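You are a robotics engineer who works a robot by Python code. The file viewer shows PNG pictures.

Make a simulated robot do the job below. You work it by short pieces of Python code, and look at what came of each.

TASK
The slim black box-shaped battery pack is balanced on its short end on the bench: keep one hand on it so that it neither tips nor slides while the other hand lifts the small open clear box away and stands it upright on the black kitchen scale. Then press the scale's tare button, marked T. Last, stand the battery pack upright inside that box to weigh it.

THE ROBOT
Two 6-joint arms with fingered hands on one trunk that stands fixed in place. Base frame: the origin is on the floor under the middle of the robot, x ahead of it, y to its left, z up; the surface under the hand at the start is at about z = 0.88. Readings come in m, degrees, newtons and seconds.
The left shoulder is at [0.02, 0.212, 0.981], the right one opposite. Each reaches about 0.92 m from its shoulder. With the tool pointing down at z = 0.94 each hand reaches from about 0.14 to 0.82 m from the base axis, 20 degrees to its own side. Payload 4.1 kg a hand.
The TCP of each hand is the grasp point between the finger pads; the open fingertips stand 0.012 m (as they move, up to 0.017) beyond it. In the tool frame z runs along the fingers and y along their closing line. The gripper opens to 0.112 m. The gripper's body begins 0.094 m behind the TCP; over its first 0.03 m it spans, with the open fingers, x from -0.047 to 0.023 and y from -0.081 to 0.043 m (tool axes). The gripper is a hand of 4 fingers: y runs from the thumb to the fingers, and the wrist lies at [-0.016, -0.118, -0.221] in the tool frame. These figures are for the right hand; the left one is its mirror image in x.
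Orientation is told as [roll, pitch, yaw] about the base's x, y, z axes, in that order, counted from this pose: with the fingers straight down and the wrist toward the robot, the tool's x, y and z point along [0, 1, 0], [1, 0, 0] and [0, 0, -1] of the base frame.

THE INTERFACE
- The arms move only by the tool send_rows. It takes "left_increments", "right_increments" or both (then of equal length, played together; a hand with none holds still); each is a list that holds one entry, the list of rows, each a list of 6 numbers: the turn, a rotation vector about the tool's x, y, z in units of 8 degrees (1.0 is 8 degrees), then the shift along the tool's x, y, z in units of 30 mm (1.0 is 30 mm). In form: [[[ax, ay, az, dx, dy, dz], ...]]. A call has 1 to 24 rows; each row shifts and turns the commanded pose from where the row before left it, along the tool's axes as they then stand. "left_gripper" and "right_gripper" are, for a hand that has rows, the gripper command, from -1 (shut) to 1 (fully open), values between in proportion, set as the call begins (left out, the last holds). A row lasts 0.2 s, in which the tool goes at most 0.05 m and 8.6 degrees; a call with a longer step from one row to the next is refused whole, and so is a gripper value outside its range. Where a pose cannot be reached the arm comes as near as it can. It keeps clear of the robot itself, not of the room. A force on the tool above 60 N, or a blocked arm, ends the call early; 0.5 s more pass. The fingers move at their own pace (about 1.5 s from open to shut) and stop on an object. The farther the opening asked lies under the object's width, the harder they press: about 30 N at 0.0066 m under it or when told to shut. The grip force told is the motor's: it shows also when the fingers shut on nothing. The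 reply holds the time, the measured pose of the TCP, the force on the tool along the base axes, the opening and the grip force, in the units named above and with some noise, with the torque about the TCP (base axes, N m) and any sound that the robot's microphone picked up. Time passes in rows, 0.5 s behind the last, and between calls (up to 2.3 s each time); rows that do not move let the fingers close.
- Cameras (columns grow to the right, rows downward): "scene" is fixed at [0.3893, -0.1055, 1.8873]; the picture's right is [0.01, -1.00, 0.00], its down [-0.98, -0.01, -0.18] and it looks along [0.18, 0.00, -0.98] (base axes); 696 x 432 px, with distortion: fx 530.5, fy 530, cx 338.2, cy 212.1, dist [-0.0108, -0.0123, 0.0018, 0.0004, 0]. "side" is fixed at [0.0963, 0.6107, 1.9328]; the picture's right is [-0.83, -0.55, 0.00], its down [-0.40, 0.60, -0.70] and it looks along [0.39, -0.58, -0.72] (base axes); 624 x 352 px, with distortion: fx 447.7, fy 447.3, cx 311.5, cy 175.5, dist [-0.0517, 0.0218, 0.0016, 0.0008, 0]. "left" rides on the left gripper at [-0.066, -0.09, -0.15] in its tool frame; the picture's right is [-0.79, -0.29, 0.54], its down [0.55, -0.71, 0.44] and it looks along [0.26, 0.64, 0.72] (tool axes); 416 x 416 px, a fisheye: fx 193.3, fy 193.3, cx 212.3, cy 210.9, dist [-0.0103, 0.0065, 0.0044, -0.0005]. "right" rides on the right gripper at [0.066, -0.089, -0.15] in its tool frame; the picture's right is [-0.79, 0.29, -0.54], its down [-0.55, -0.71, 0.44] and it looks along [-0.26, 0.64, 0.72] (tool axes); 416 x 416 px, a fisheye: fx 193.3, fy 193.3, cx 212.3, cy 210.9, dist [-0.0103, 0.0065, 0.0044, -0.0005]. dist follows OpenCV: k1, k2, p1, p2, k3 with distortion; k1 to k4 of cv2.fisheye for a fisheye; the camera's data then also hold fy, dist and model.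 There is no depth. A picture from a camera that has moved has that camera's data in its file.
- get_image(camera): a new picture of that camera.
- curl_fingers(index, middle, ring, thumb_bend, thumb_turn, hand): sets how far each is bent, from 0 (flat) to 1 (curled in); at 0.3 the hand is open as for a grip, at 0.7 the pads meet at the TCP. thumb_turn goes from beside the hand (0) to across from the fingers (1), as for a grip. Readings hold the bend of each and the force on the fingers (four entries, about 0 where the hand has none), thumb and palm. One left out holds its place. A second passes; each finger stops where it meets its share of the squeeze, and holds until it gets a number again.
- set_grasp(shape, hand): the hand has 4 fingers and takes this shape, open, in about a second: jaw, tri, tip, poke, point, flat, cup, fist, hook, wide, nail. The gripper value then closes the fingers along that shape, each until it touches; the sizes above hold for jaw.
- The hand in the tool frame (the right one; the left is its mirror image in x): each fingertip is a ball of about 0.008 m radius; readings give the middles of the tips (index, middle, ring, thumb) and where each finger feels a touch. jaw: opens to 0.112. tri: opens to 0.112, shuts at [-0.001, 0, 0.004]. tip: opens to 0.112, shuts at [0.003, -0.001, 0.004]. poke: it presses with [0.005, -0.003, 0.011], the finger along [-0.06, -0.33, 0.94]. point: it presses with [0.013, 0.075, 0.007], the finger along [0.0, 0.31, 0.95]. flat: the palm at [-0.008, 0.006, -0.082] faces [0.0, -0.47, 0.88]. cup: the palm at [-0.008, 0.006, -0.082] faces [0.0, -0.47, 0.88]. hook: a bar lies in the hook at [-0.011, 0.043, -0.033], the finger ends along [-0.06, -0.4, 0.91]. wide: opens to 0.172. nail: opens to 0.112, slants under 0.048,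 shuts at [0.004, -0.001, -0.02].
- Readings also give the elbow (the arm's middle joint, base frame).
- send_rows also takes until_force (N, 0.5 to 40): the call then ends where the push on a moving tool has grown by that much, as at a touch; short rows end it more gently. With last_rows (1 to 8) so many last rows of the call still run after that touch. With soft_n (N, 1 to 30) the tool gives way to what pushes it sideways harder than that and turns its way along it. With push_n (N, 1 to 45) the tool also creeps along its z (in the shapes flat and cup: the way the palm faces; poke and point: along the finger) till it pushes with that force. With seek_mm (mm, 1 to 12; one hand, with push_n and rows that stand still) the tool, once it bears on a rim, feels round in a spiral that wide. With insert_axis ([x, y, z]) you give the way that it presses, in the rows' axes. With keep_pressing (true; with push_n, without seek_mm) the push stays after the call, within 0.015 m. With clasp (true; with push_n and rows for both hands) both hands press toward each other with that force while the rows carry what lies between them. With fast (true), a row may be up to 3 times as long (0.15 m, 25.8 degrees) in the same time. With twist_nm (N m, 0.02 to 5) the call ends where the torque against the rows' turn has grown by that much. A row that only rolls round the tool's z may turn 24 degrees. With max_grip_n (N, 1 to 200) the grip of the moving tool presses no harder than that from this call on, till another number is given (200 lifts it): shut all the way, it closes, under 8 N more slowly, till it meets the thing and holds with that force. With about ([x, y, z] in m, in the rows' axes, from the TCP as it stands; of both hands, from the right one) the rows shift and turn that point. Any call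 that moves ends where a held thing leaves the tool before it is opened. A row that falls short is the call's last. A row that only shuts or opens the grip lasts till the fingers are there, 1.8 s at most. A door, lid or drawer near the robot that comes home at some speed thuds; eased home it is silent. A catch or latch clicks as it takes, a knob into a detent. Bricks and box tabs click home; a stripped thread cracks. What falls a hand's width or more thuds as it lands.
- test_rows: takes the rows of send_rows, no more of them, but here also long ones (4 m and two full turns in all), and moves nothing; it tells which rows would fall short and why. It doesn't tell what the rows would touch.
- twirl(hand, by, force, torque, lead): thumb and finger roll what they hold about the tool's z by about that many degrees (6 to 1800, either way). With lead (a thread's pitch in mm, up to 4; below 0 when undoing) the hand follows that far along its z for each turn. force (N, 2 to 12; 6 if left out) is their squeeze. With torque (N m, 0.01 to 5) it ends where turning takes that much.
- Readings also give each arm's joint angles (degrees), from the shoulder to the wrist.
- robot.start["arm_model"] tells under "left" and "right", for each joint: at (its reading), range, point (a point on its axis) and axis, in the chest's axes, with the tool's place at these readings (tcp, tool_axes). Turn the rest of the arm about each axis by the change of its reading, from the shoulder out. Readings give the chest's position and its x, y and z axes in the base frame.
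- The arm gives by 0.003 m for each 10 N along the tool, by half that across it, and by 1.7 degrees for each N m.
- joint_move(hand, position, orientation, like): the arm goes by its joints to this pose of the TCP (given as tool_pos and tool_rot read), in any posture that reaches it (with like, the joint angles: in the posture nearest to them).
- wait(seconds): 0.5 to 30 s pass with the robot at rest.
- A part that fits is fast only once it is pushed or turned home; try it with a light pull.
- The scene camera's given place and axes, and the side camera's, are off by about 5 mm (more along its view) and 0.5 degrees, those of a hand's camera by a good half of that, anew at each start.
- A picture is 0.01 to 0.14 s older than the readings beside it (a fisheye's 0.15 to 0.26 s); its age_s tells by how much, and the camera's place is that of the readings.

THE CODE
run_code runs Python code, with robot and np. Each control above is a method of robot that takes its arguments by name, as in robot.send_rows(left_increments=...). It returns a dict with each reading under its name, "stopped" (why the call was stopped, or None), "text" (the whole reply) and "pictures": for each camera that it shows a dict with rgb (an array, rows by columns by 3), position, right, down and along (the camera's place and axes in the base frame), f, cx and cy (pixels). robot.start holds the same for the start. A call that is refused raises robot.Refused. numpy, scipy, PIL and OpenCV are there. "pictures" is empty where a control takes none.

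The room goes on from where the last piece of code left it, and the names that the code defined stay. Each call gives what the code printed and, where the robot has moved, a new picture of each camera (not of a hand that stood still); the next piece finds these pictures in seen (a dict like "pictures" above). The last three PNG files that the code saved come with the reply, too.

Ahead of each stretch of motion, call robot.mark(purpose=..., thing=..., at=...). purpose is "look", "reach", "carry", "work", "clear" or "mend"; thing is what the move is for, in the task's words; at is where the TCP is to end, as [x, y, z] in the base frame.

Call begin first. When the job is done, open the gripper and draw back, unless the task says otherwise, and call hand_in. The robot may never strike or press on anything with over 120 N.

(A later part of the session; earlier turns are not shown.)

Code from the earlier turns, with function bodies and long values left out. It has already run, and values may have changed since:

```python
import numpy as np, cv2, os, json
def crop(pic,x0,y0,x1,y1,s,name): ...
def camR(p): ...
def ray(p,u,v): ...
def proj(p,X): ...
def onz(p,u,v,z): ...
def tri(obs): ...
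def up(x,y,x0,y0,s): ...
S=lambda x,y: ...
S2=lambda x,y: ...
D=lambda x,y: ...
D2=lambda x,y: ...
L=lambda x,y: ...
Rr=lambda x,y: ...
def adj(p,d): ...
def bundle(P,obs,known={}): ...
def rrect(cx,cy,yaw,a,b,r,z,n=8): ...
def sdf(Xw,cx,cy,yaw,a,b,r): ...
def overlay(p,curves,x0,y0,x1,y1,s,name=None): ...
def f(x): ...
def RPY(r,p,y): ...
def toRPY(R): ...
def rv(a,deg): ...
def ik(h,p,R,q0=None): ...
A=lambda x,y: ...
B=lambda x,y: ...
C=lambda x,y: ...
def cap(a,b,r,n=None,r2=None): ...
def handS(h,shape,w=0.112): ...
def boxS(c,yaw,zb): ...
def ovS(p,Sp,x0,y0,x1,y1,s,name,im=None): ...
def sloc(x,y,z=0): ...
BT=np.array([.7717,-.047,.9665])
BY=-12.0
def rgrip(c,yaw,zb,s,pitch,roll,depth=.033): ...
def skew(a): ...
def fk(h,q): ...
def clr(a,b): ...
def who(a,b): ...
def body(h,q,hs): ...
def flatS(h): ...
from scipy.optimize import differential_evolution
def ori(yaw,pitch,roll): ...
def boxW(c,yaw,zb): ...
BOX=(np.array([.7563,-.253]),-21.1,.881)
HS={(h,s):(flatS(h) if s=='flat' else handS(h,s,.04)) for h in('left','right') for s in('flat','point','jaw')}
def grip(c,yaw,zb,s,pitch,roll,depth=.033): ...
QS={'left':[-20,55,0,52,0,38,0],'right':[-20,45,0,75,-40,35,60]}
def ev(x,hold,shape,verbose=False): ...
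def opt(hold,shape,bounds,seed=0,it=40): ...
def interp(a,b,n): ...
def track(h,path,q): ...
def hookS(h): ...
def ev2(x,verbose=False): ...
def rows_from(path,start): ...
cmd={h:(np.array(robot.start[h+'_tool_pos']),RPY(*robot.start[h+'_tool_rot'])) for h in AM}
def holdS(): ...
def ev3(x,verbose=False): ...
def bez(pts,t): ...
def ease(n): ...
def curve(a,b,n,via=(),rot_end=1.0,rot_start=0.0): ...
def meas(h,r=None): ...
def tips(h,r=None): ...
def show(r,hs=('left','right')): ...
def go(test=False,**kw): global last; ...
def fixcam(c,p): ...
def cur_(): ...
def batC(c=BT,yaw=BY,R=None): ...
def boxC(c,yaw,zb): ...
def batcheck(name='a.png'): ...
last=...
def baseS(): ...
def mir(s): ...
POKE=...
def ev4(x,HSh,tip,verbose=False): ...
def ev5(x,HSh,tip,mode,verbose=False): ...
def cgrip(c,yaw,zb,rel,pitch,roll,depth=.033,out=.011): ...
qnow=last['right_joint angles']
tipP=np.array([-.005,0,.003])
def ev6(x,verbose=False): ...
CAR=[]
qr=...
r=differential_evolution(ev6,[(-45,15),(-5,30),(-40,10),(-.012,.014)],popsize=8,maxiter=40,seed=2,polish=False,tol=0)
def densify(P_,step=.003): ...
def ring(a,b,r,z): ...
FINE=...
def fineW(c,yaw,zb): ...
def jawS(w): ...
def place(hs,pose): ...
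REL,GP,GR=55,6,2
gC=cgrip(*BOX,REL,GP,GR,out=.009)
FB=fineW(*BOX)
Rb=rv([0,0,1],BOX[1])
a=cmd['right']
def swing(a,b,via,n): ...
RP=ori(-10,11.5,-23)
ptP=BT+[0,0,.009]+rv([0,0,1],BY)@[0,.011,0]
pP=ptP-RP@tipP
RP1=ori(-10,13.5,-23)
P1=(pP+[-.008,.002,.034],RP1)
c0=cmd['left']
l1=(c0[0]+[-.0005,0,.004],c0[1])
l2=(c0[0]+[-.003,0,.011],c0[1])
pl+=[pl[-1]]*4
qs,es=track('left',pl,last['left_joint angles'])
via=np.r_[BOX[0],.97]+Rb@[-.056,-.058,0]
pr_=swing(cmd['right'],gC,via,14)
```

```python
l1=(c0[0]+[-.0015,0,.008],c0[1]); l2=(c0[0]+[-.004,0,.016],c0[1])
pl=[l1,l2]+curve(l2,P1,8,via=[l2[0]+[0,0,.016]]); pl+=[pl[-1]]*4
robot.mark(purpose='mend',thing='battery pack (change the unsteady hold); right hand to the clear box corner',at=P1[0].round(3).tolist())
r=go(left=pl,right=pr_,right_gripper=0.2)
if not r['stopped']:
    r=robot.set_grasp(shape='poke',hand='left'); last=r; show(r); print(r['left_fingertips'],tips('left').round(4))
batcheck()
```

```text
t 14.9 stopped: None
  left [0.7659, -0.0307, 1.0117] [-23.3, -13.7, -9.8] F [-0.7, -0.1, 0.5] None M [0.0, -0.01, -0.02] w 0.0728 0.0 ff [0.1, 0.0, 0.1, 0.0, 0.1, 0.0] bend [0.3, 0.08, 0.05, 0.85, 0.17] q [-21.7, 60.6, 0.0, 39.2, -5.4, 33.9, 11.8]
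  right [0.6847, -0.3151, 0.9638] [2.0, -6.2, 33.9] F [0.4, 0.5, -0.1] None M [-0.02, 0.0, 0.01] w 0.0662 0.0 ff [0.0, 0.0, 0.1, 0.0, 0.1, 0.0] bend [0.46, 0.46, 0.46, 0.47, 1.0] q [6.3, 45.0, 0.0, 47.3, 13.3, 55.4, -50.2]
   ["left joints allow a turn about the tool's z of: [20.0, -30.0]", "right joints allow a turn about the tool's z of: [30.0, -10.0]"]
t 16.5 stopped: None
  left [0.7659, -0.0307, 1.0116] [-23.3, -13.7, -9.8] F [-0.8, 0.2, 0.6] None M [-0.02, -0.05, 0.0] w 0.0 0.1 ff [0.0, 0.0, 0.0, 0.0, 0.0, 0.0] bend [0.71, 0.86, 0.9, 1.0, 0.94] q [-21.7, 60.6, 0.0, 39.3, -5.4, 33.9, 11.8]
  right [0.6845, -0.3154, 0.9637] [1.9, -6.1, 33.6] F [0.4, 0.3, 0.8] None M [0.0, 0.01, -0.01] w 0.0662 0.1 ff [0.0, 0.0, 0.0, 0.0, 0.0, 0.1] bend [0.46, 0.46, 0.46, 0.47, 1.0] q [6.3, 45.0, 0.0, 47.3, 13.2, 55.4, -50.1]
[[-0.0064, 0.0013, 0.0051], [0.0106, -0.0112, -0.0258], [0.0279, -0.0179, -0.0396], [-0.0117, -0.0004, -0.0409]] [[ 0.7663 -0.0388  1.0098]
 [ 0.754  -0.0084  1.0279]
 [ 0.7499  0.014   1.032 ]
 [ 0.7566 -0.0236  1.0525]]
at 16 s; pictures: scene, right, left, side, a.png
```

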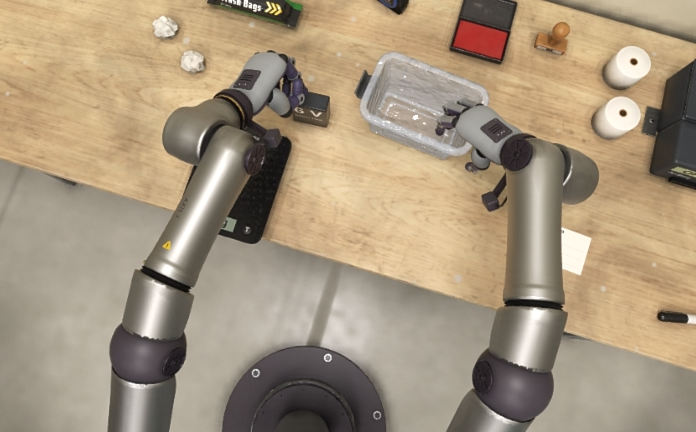

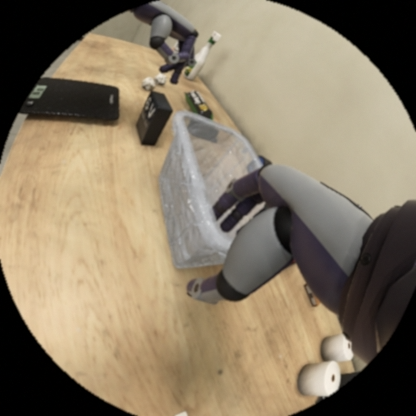

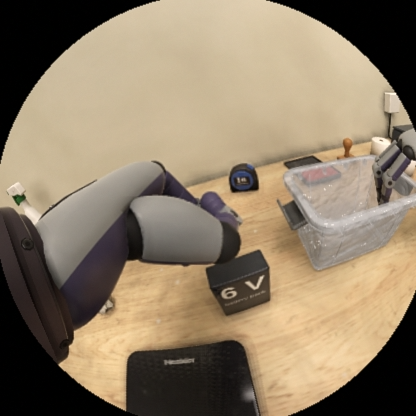

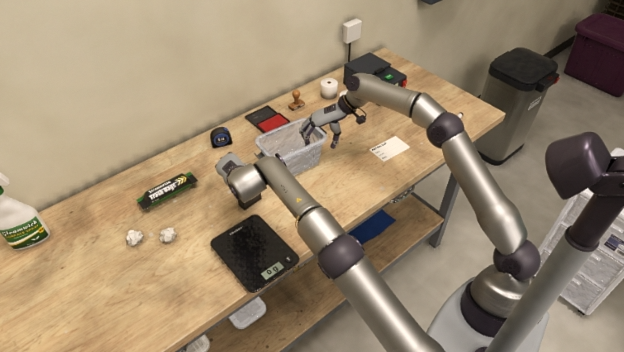

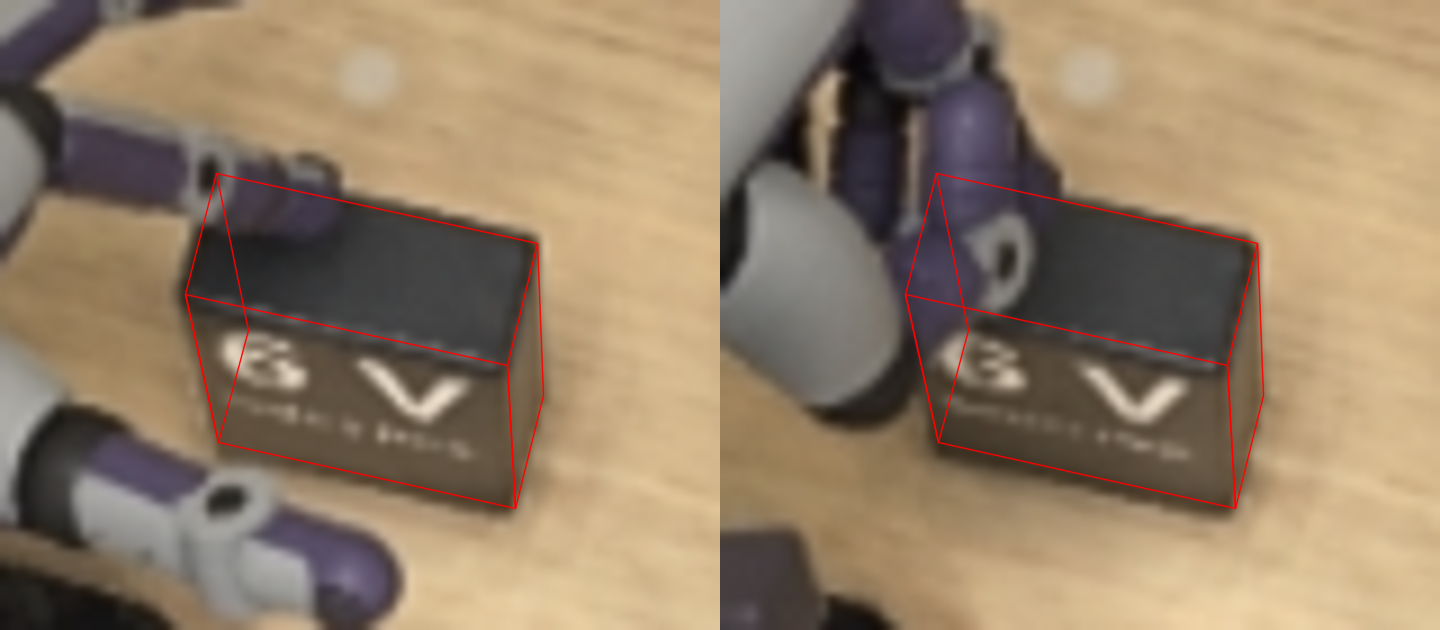

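```python
V3=cur_(); V3['right']=fixcam('right',robot.get_image(camera='right')['pictures']['right'])
cur=[batC()]+boxC(*BOX)+[t[None] for t in np.vstack([tips('left'),tips('right')])]
overlay(V3['scene'],cur,240,40,520,220,5,'a.png')
overlay(V3['right'],cur,110,0,300,320,4,'b.png')
overlay(V3['left'],cur,120,130,416,330,5,'c.png')
print('offset',meas('left')[0]-cmd['left'][0],meas('right')[0]-cmd['right'][0])
POKE=mir(baseS()+[cap([.009,.032,-.085],[.009,.016,-.036],.011),cap([.009,.016,-.036],[.0064,.0013,.005],.010,r2=.008),cap([-.012,.036,-.08],[-.011,.028,-.03],.012),cap([-.011,.028,-.03],[-.0106,-.011,-.026],.01),cap([-.034,.033,-.083],[-.032,.02,-.035],.012),cap([-.032,.02,-.035],[-.028,-.018,-.04],.01),
  cap([.012,-.033,-.105],[.01,-.047,-.052],.018,r2=.014),cap([.01,-.047,-.052],[.011,-.02,-.03],.011),cap([.011,-.02,-.03],[.0117,0,-.041],.01)])
tipP=np.array([-.0064,.0013,.0051])
CAR=[]; qr=[-30,36,0,90,-13,24,-8]
for dx,dy,zb in((0,0,.902),(-.012,-.04,.906),(-.025,-.09,.908),(-.03,-.14,.91)):
    c=sloc(.005+dx,dy); qr,e=ik('right',*cgrip(c,-20,zb,REL,GP+2,GR+4),qr); CAR.append((boxW(c,-20,zb),body('right',qr,HS['right','jaw']))); print(qr.round())
def ev6(x,verbose=False):
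    yaw,pitch,roll,off=x
    R=ori(yaw,pitch,roll); pt=BT+[0,0,.009]+rv([0,0,1],BY)@[0,off,0]; p=pt-R@tipP
    q,e=ik('left',p,R,QS['left'])
    if e>1e-3: return .1+e
    LB=body('left',q,POKE); pen=max(0,34-q[3])*.002
    out=[min(clr(LB,b_),clr(LB,RB_)) for b_,RB_ in CAR]
    if verbose: print(np.round(x,3),np.round(out,3),q.round()); [print(who(LB,b_),who(LB,RB_)) for b_,RB_ in CAR[:2]]
    return -min(out)+pen
ev6([-10,11.5,-23,.011],True)
r=differential_evolution(ev6,[(-45,15),(-5,30),(-40,10),(-.012,.014)],popsize=8,maxiter=40,seed=2,polish=False,tol=0); ev6(r.x,True); x6=r.x
```

```text
offset [-0.00093118 -0.00217458  0.00130836] [ 0.00128096 -0.00123569 -0.0023    ]
[-30.  33.   0.  98. -19.  16.   7.]
[-28.  28.   0. 104. -16.  14.   3.]
[-25.  22.   0. 109.  -8.  15.  -7.]
[-20.  17.   0. 111.   2.  18. -21.]
[-10.     11.5   -23.      0.011] [0.027 0.032 0.032 0.04 ] [-20.  65.   0.  35.  -4.  36.  10.]
(np.float64(0.027), array([ 0.72 , -0.007,  1.019,  0.014]), array([0.677, 0.009, 1.015, 0.006])) (np.float64(0.028), array([ 0.648, -0.005,  1.126,  0.021]), array([0.602, 0.007, 1.076, 0.019]))
(np.float64(0.032), array([0.714, 0.051, 1.083, 0.033]), array([0.687, 0.063, 1.019, 0.006])) (np.float64(0.045), array([ 0.648, -0.005,  1.126,  0.021]), array([ 0.58 , -0.028,  1.08 ,  0.019]))
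[ -0.581   5.181 -29.766   0.013] [0.029 0.029 0.031 0.04 ] [-20.  65.   0.  34.  -7.  38.  25.]
(np.float64(0.029), array([ 0.722, -0.008,  1.022,  0.014]), array([0.677, 0.009, 1.015, 0.006])) (np.float64(0.029), array([0.599, 0.062, 1.16 , 0.038]), array([0.582, 0.035, 1.08 , 0.019]))
(np.float64(0.029), array([0.714, 0.056, 1.081, 0.033]), array([0.687, 0.063, 1.019, 0.006])) (np.float64(0.048), array([0.577, 0.07 , 1.162, 0.039]), array([ 0.56 , -0.   ,  1.084,  0.019]))
at 16 s; pictures: a.png, b.png, c.png
```

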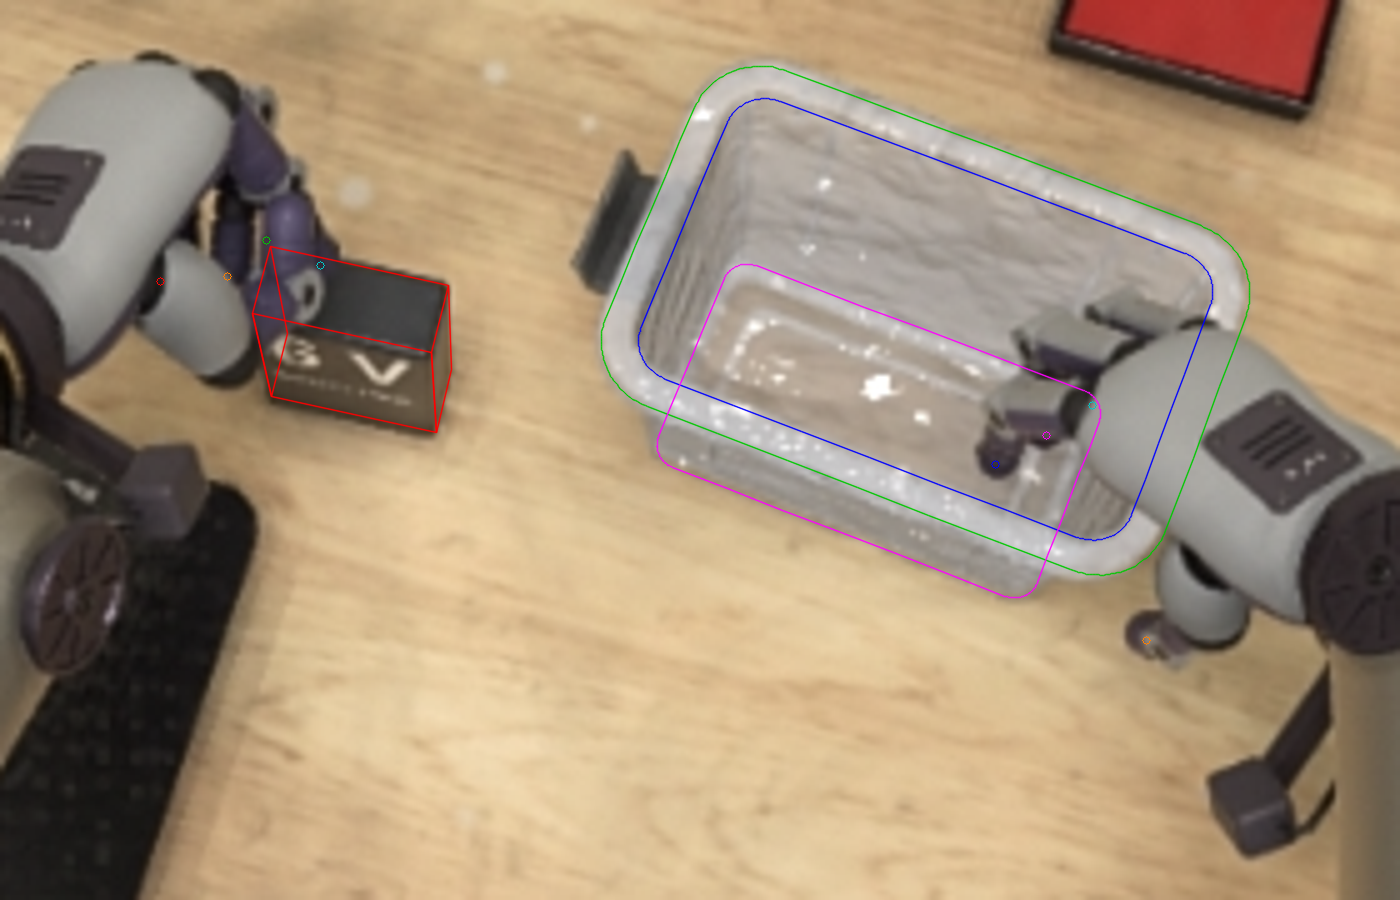

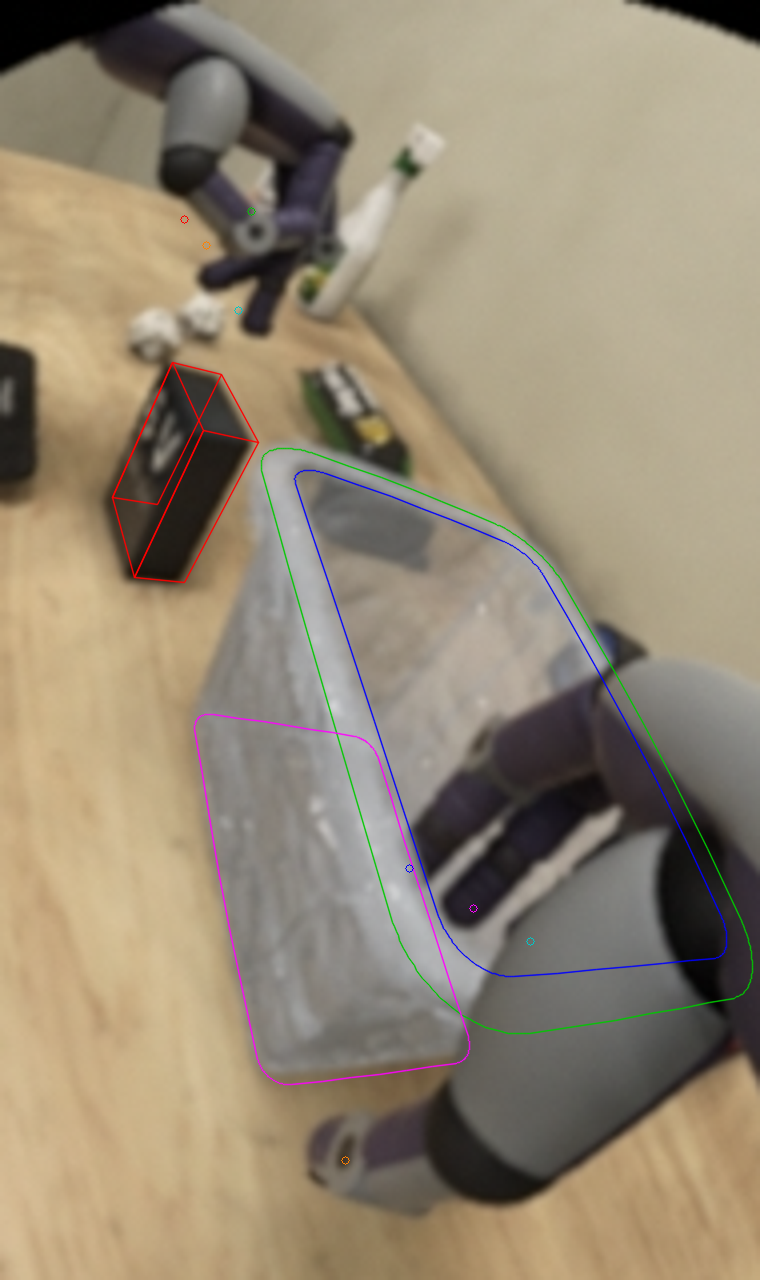

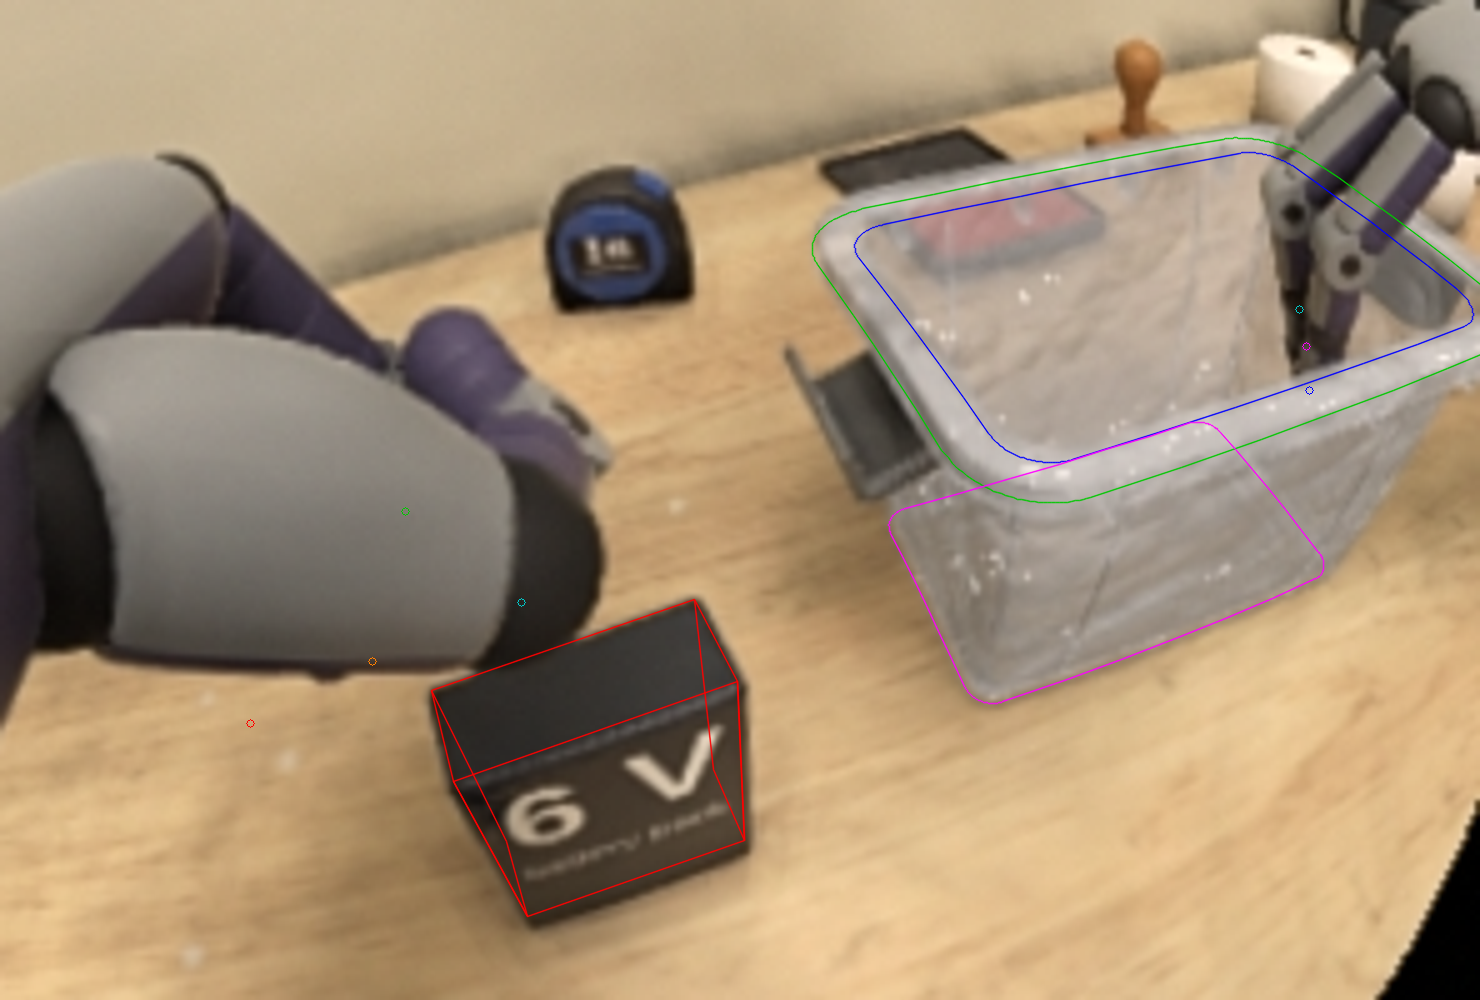

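```python
tipP=np.array([-.0058,.0003,.004])
offL=meas('left')[0]-cmd['left'][0]
ptP=BT+[0,0,.009]+rv([0,0,1],BY)@[-.0025,.011,0]; pP=ptP-RP@tipP-offL
robot.mark(purpose='work',thing='battery pack (steady it)',at=pP.round(3).tolist())
r=go(left=curve(cmd['left'],(pP+[0,0,.007],RP),4,via=[pP+[-.002,0,.02]]))
print(r['left_fingertips'],tips('left').round(4),rv([0,0,1],BY).T@(tips('left')[0]-BT))
```

```text
t 17.8 stopped: None
  left [0.7726, -0.0289, 0.9849] [-23.0, -11.7, -10.0] F [-0.8, -0.1, -1.3] None M [-0.04, -0.01, 0.02] w 0.0 0.1 ff [0.0, 0.0, 0.0, 0.0, 0.0, 0.0] bend [0.71, 0.91, 0.94, 1.0, 1.0] q [-20.7, 65.0, 0.0, 33.5, -4.3, 37.0, 10.6]
  right [0.6828, -0.3161, 0.9648] [1.9, -6.1, 33.6] F [-0.7, 0.0, 1.0] None M [0.0, 0.0, -0.03] w 0.0662 0.0 ff [0.0, 0.0, 0.0, 0.1, 0.1, 0.0] bend [0.46, 0.46, 0.46, 0.47, 1.0] q [6.4, 45.0, 0.0, 47.2, 13.3, 55.5, -50.1]
   ["left joints allow a turn about the tool's z of: [10.0, -30.0]"]
[[-0.0054, -0.0005, 0.0028], [0.0118, -0.0162, -0.0353], [0.0273, -0.0213, -0.0458], [-0.0067, -0.0035, -0.0455]] [[ 0.7712 -0.0348  0.9843]
 [ 0.7557 -0.0009  1.0089]
 [ 0.7532  0.0182  1.0114]
 [ 0.7624 -0.0153  1.0278]] [-0.00306579  0.01181673  0.01784085]
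at 18 s; pictures: scene, left, side
```

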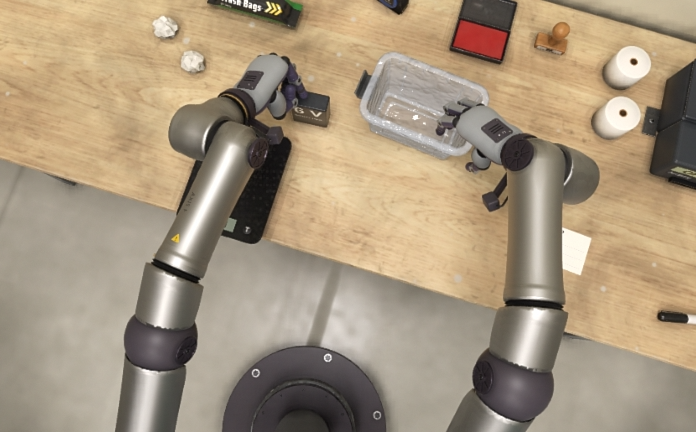

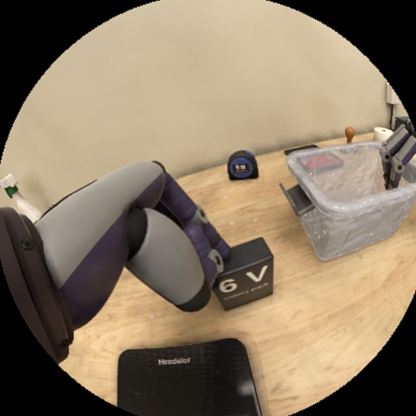

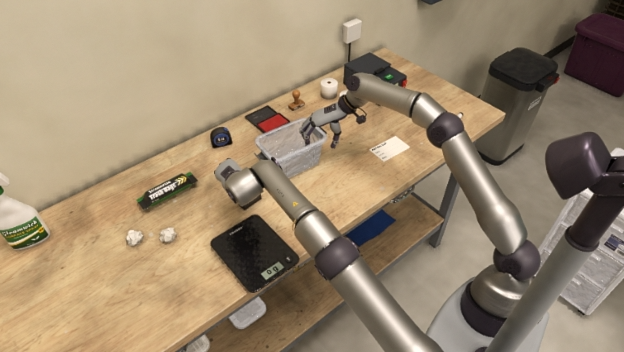

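```python
c0=cmd['left']; dz=np.cumsum([.003,.003]+[.001]*10)
path=[(c0[0]-[0,0,d],c0[1]) for d in dz]
r=go(left=path,until_force=2.5)
print(r['left_fingertips'],rv([0,0,1],BY).T@(tips('left')[0]-BT))
cmd['left']=(meas('left')[0]-offL,RP)
batcheck()
```

```text
t 19.2 stopped: stopped in row 5 (left hand): the force on the tool changed by as much as was asked; the commanded pose now lies on the row's line, as far along as the tool got
  left [0.7742, -0.0299, 0.9794] [-23.0, -11.8, -10.0] F [0.2, 0.7, 0.2] None M [0.05, 0.01, 0.02] w 0.0 0.1 ff [0.7, 0.0, 0.0, 0.0, 0.0, 0.0] bend [0.72, 0.91, 0.94, 1.0, 1.0] q [-20.4, 65.1, 0.0, 34.2, -4.1, 36.1, 10.2]
  right [0.6828, -0.316, 0.9649] [1.9, -6.1, 33.6] F [-0.7, 0.0, 0.5] None M [-0.01, 0.0, 0.02] w 0.0662 0.0 ff [0.0, 0.0, 0.0, 0.0, 0.0, 0.0] bend [0.46, 0.46, 0.46, 0.47, 1.0] q [6.4, 45.0, 0.0, 47.2, 13.3, 55.5, -50.1]
   ["left joints allow a turn about the tool's z of: [10.0, -30.0]", "stopped in row 5 (left hand): the force on the tool changed by as much as was asked; the commanded pose now lies on the row's line, as far along as the tool got", 'left_touch: [[-0.0012, 0.0028, 0.012], -, -, -]']
[[-0.0054, -0.0005, 0.0028], [0.0118, -0.0162, -0.0353], [0.0273, -0.0213, -0.0458], [-0.0067, -0.0035, -0.0455]] [-0.00129186  0.01117128  0.01234017]
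at 19 s; pictures: scene, left, side, a.png
```

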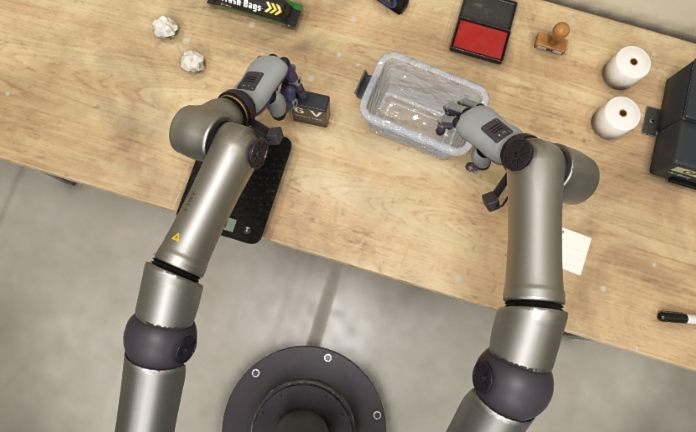

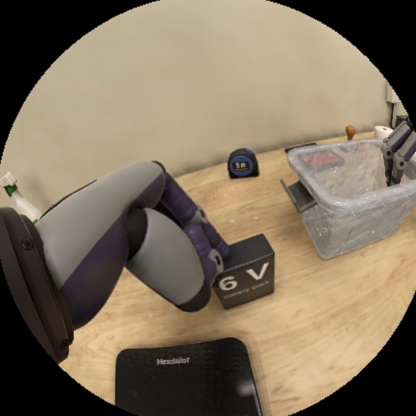

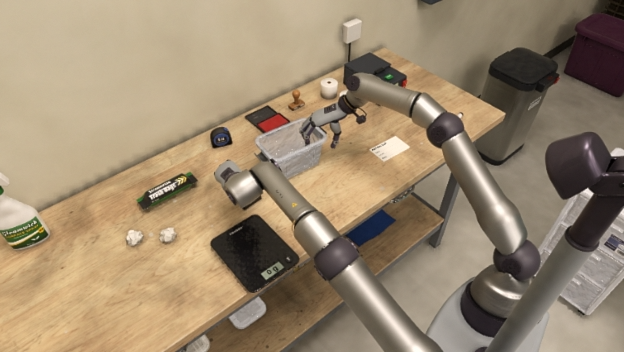

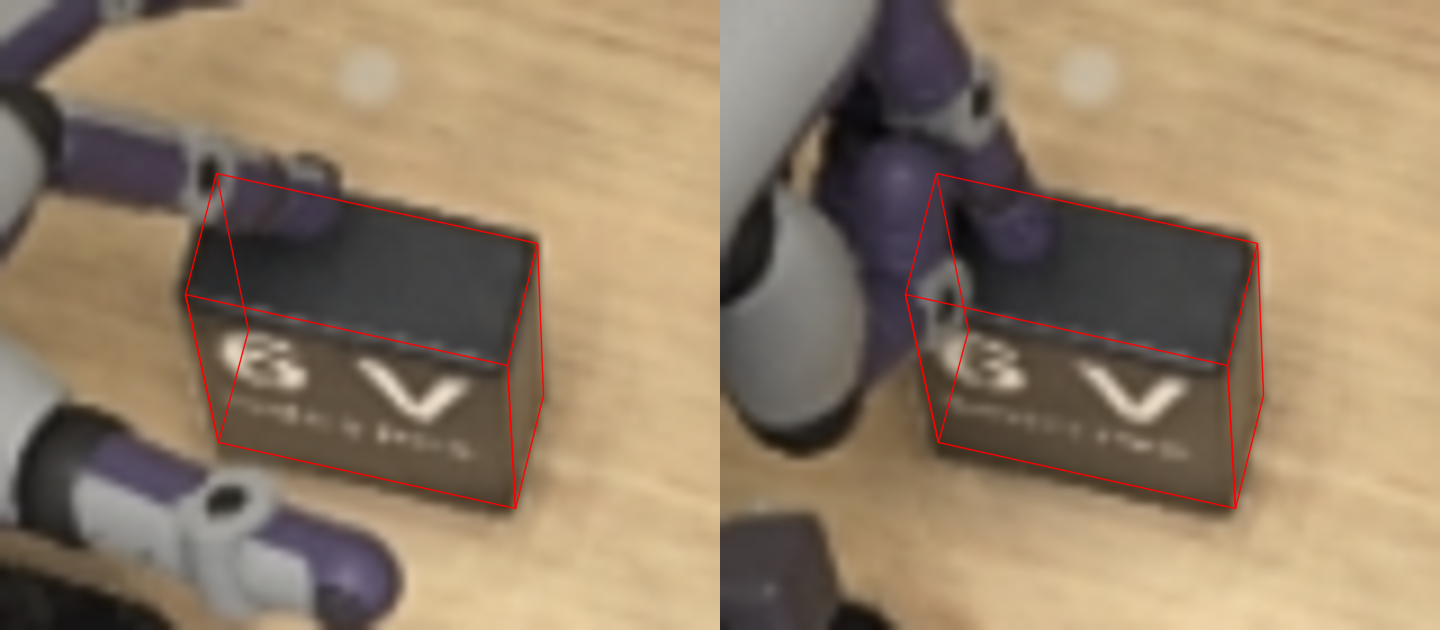

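```python
c0=cmd['left']; path=[(c0[0]-[0,0,d],c0[1]) for d in(.001,.002,.002,.002,.002)]
r=go(left=path)
print(r['left_fingertips'][0],rv([0,0,1],BY).T@(tips('left')[0]-BT))
batcheck()
```

```text
t 20.3 stopped: None
  left [0.7743, -0.0298, 0.9792] [-23.2, -11.8, -9.9] F [-0.2, -0.1, 2.9] [-0.61, -0.13, 2.95] M [-0.04, -0.02, 0.02] w 0.0 0.1 ff [3.0, 0.1, 0.0, 0.1, 0.1, 0.0] bend [0.71, 0.91, 0.94, 1.0, 1.0] q [-20.4, 64.9, 0.0, 34.6, -4.0, 35.7, 10.2]
  right [0.6827, -0.3161, 0.9649] [1.9, -6.1, 33.6] F [0.5, -0.4, 0.1] [0.07, 0.14, 0.12] M [0.01, 0.01, 0.0] w 0.0662 0.1 ff [0.0, 0.0, 0.0, 0.1, 0.0, 0.0] bend [0.46, 0.46, 0.46, 0.47, 1.0] q [6.4, 45.0, 0.0, 47.2, 13.3, 55.5, -50.1]
   ["left joints allow a turn about the tool's z of: [10.0, -30.0]", 'left_touch: [[-0.0007, 0.0026, 0.0114], -, -, -]']
[-0.0054, -0.0005, 0.0028] [-0.0012085   0.01128782  0.01216089]
at 20 s; pictures: scene, side, a.png
```

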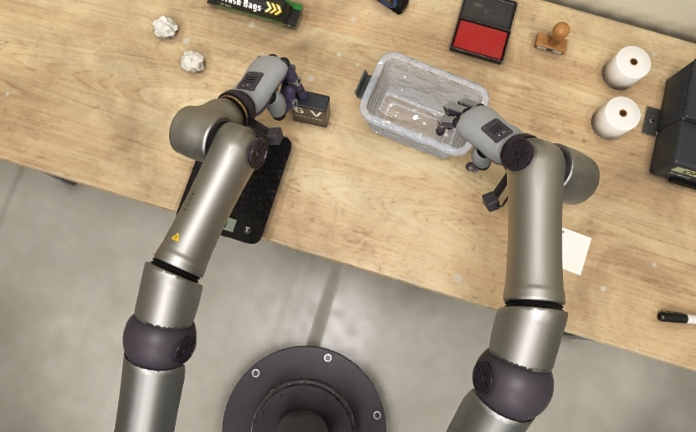

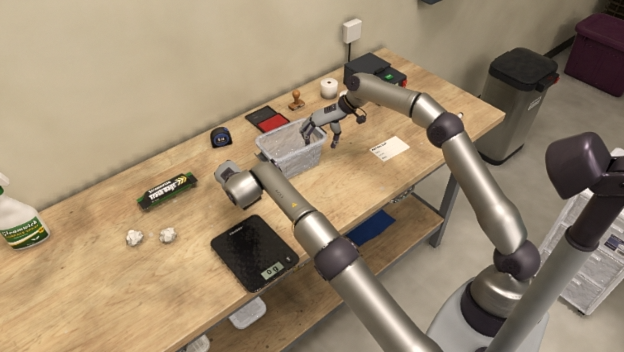

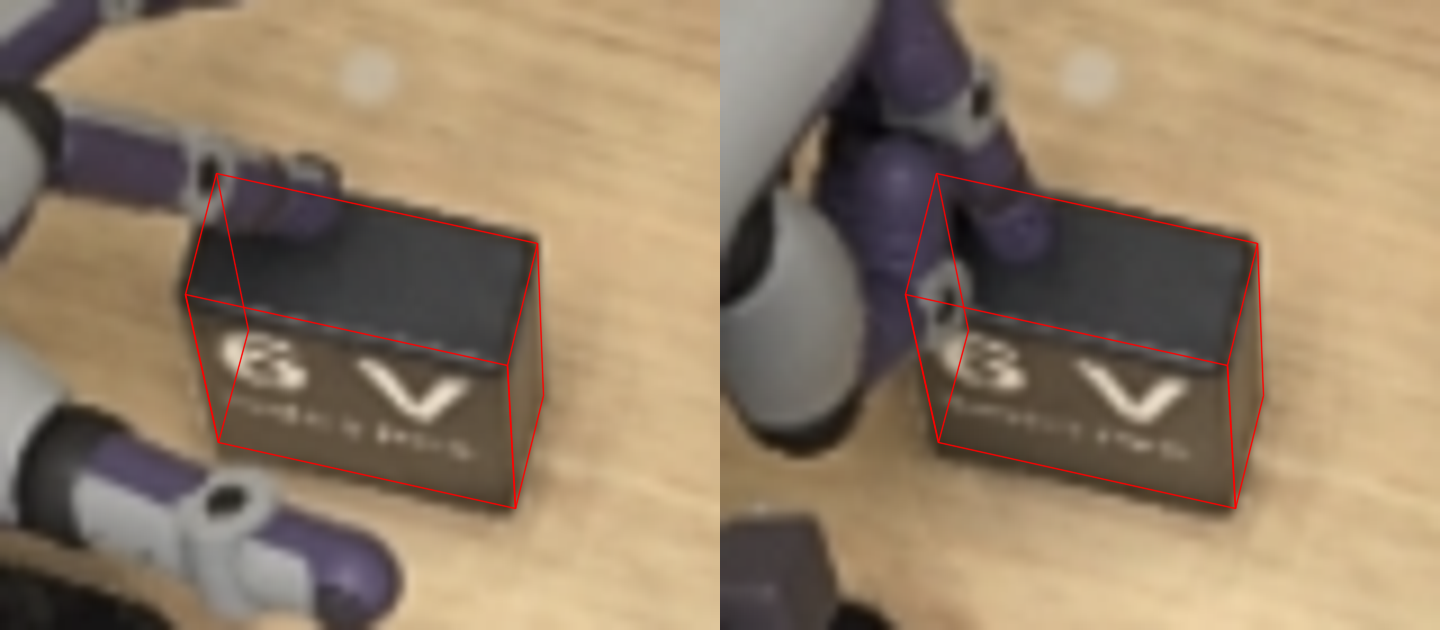

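```python
robot.mark(purpose='reach',thing='clear box',at=cmd['right'][0].round(3).tolist())
r=go(right=[cmd['right']],right_gripper=-1,max_grip_n=24)
print(r['right_fingertips'],r.get('right_touch'))
V4=cur_() 
```

```text
t 22.8 stopped: None
  left [0.7743, -0.0298, 0.9793] [-23.2, -11.8, -9.9] F [-0.6, 0.1, 3.1] [-0.35, 0.01, 2.95] M [-0.02, -0.04, 0.02] w 0.0 0.2 ff [3.2, 0.0, 0.0, 0.0, 0.0, 0.0] bend [0.72, 0.91, 0.94, 1.0, 1.0] q [-20.4, 64.9, 0.0, 34.6, -4.0, 35.7, 10.2]
  right [0.6826, -0.316, 0.9648] [1.9, -6.1, 33.7] F [-0.6, 0.1, 0.1] [0.13, 0.23, 0.09] M [0.01, -0.06, 0.03] w 0.0079 16.6 ff [5.5, 4.2, 0.0, 0.1, 9.1, 0.0] bend [0.72, 0.67, 0.58, 0.65, 1.0] q [6.4, 45.0, 0.0, 47.2, 13.3, 55.5, -50.3]
   ["right joints allow a turn about the tool's z of: [30.0, -10.0]", 'left_touch: [[-0.0014, 0.0021, 0.0121], -, -, -]', 'right_touch: [[0.0068, -0.0019, 0.0023], [-0.0134, 0.0055, 0.0045], -, [0.0027, -0.0048, 0.0017]]']
[[0.0069, 0.0036, 0.0035], [-0.0118, 0.0105, 0.0041], [-0.0311, 0.0245, -0.0002], [-0.0002, -0.011, 0.0024]] [[0.0068, -0.0019, 0.0023], [-0.0134, 0.0055, 0.0045], None, [0.0027, -0.0048, 0.0017]]
at 23 s; pictures: scene, right, side
```

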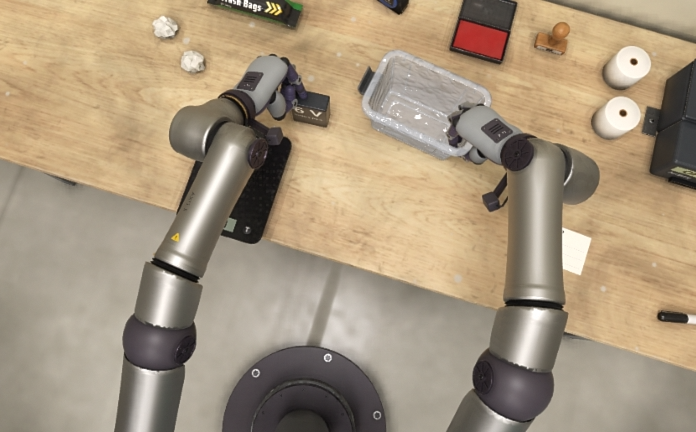

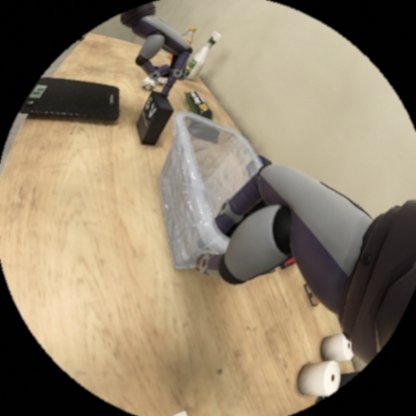

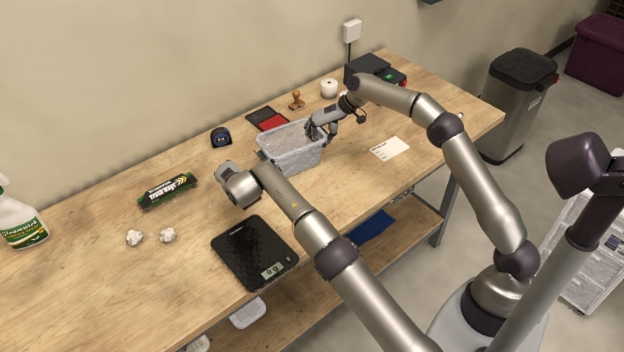

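```python
c0=cmd['right']; up_=(c0[0]+[-.004,0,.032],c0[1])
path=[c0]*2+curve(c0,up_,5)
robot.mark(purpose='carry',thing='clear box',at=cgrip(sloc(.006,0),-19,.896,REL,GP,GR)[0].round(3).tolist())
r=go(right=path,max_grip_n=40)
print(r['right_fingertips'])
V5=cur_(); V5['left']=fixcam('left',robot.get_image(camera='left')['pictures']['left'])
cur=boxC(BOX[0]+[-.004,0],BOX[1],.881+.032)
overlay(V5['scene'],cur,330,20,520,190,6,'a.png')
overlay(V5['side'],cur,235,100,345,200,9,'b.png')
overlay(V5['left'],cur,250,100,416,290,6,'c.png');
```

```text
t 24.7 stopped: None
  left [0.7744, -0.0298, 0.9792] [-23.2, -11.8, -9.9] F [-0.7, -0.1, 2.4] None M [-0.05, -0.01, 0.03] w 0.0 0.1 ff [3.0, 0.0, 0.0, 0.0, 0.1, 0.0] bend [0.72, 0.91, 0.94, 1.0, 1.0] q [-20.4, 65.0, 0.0, 34.6, -4.0, 35.7, 10.2]
  right [0.6803, -0.3142, 0.9963] [1.9, -6.1, 33.7] F [-0.2, -0.2, -0.9] None M [-0.03, 0.04, 0.02] w 0.0016 30.3 ff [15.8, 8.0, 0.6, 0.1, 23.5, 0.0] bend [0.71, 0.7, 0.66, 0.67, 1.0] q [5.2, 44.2, 0.0, 42.9, 11.8, 60.3, -47.5]
   ["right joints allow a turn about the tool's z of: [30.0, -10.0]", 'left_touch: [[-0.001, 0.003, 0.0108], -, -, -]', 'right_touch: [[0.0088, -0.0014, 0.0033], [-0.0126, 0.0032, 0.0036], [-0.0312, 0.0092, -0.0027], [0.002, -0.0044, 0.0029]]']
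[[0.006, 0.0037, 0.0035], [-0.0109, 0.0086, 0.0032], [-0.0293, 0.015, -0.0011], [0.0011, -0.0087, 0.0017]]
at 25 s; pictures: scene, right, side, a.png, b.png, c.png
```

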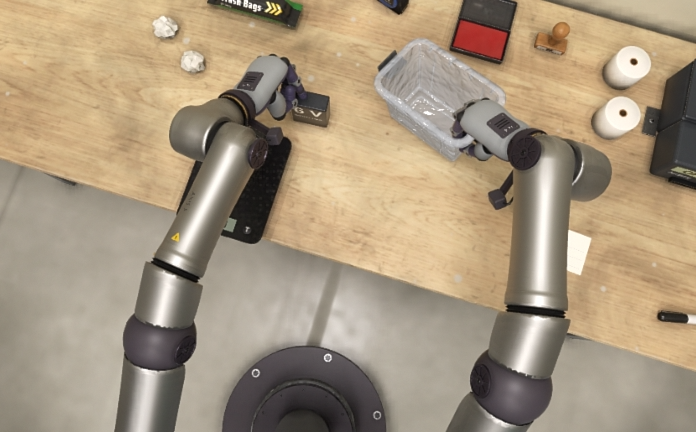

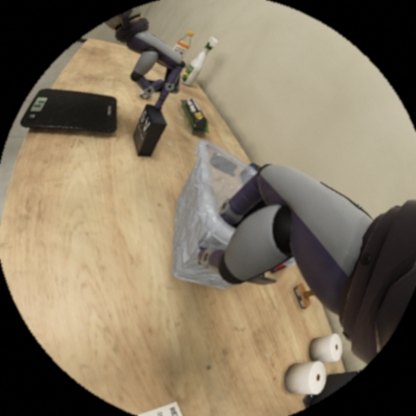

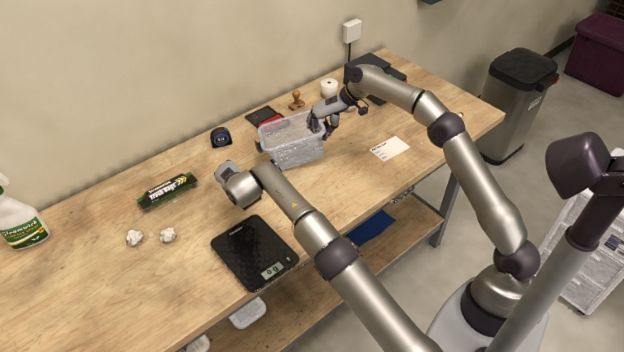

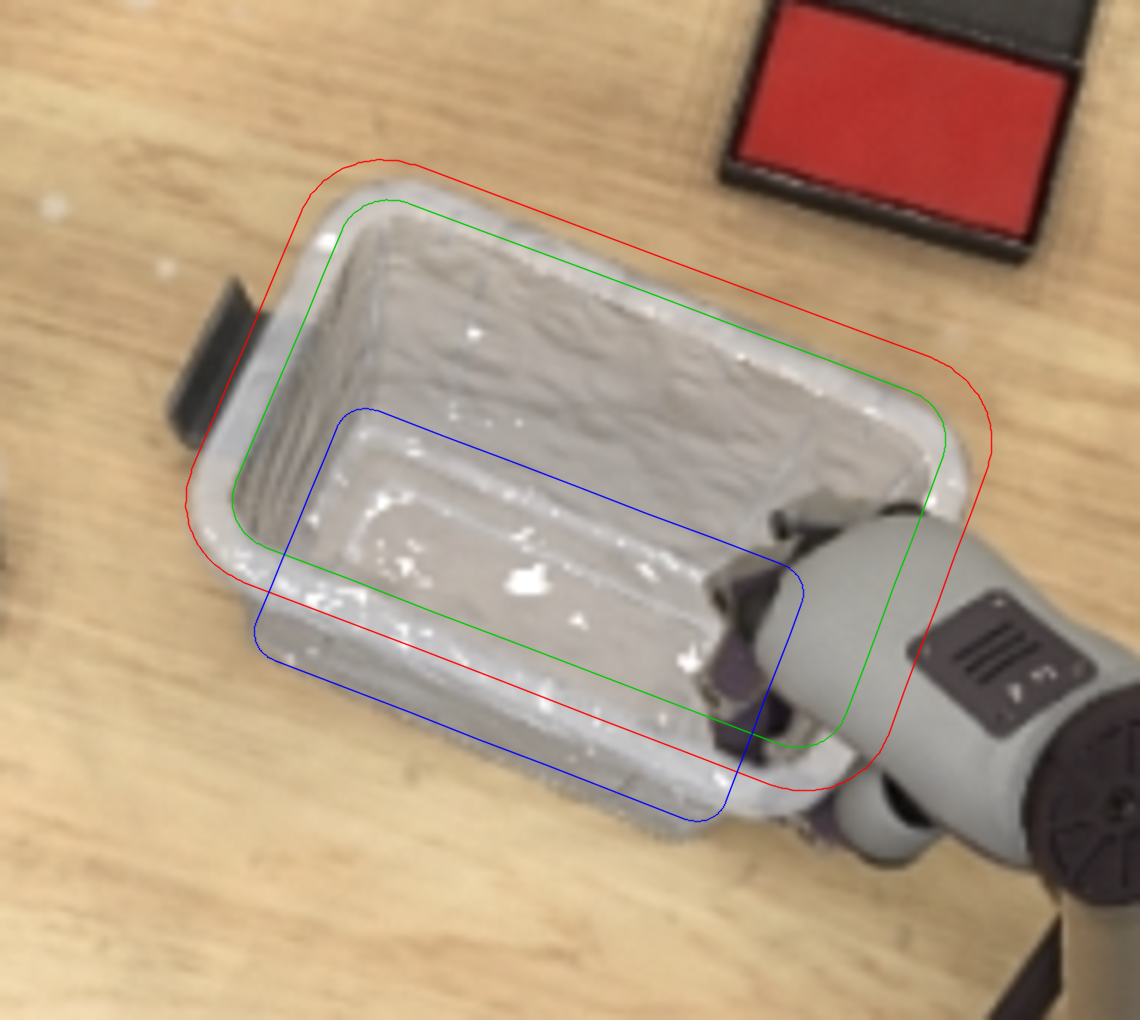

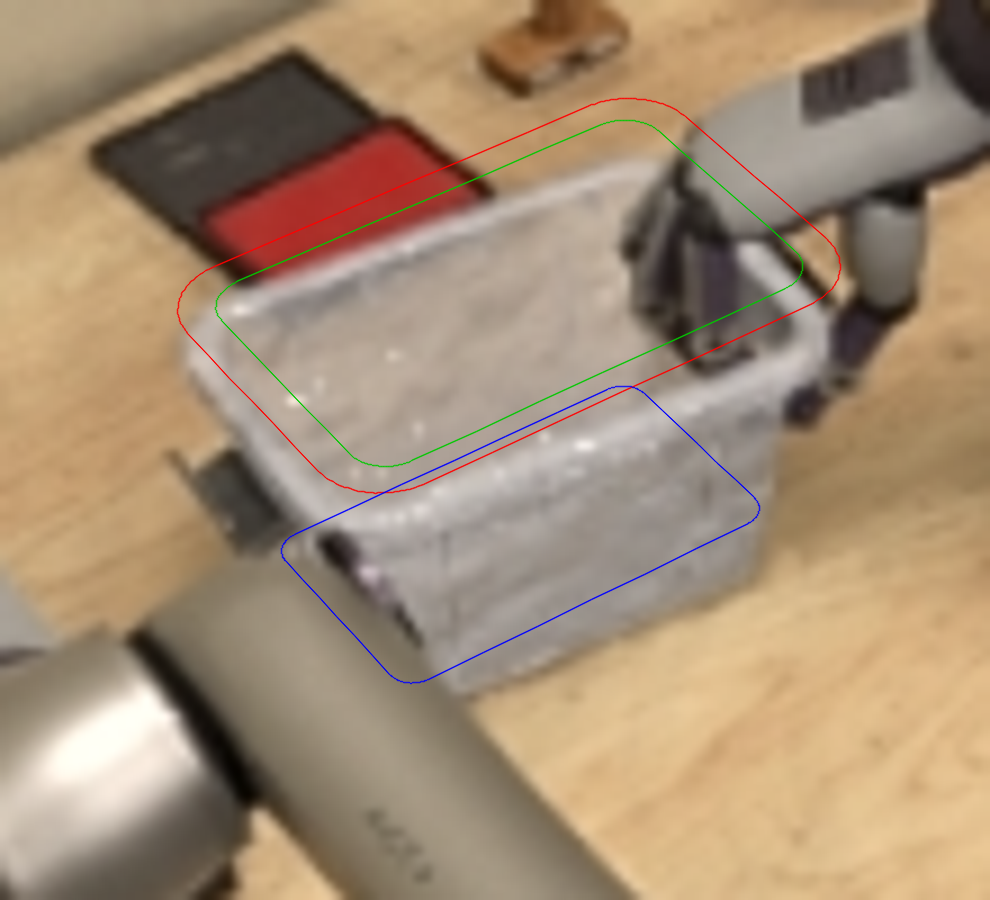

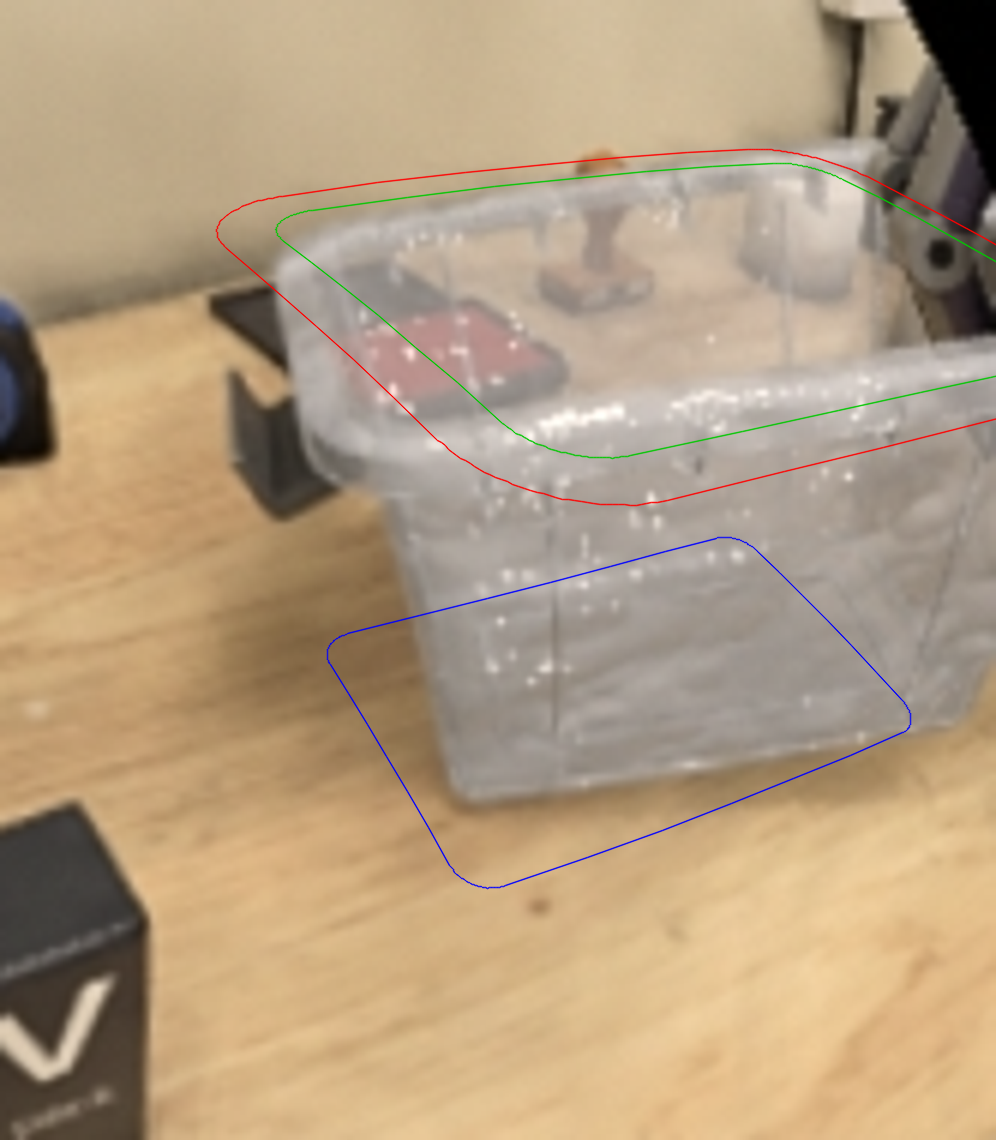

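```python
def fresh(*cs): return {c:fixcam(c,robot.get_image(camera=c)['pictures'][c]) for c in cs}
V5=fresh('scene','side','left','right')
crop(V5['scene'],360,25,520,175,7,'a.png'); crop(V5['side'],240,100,345,185,10,'b.png'); crop(V5['right'],150,120,300,310,6,'c.png')
```

```text
at 25 s; pictures: a.png, b.png, c.png
```

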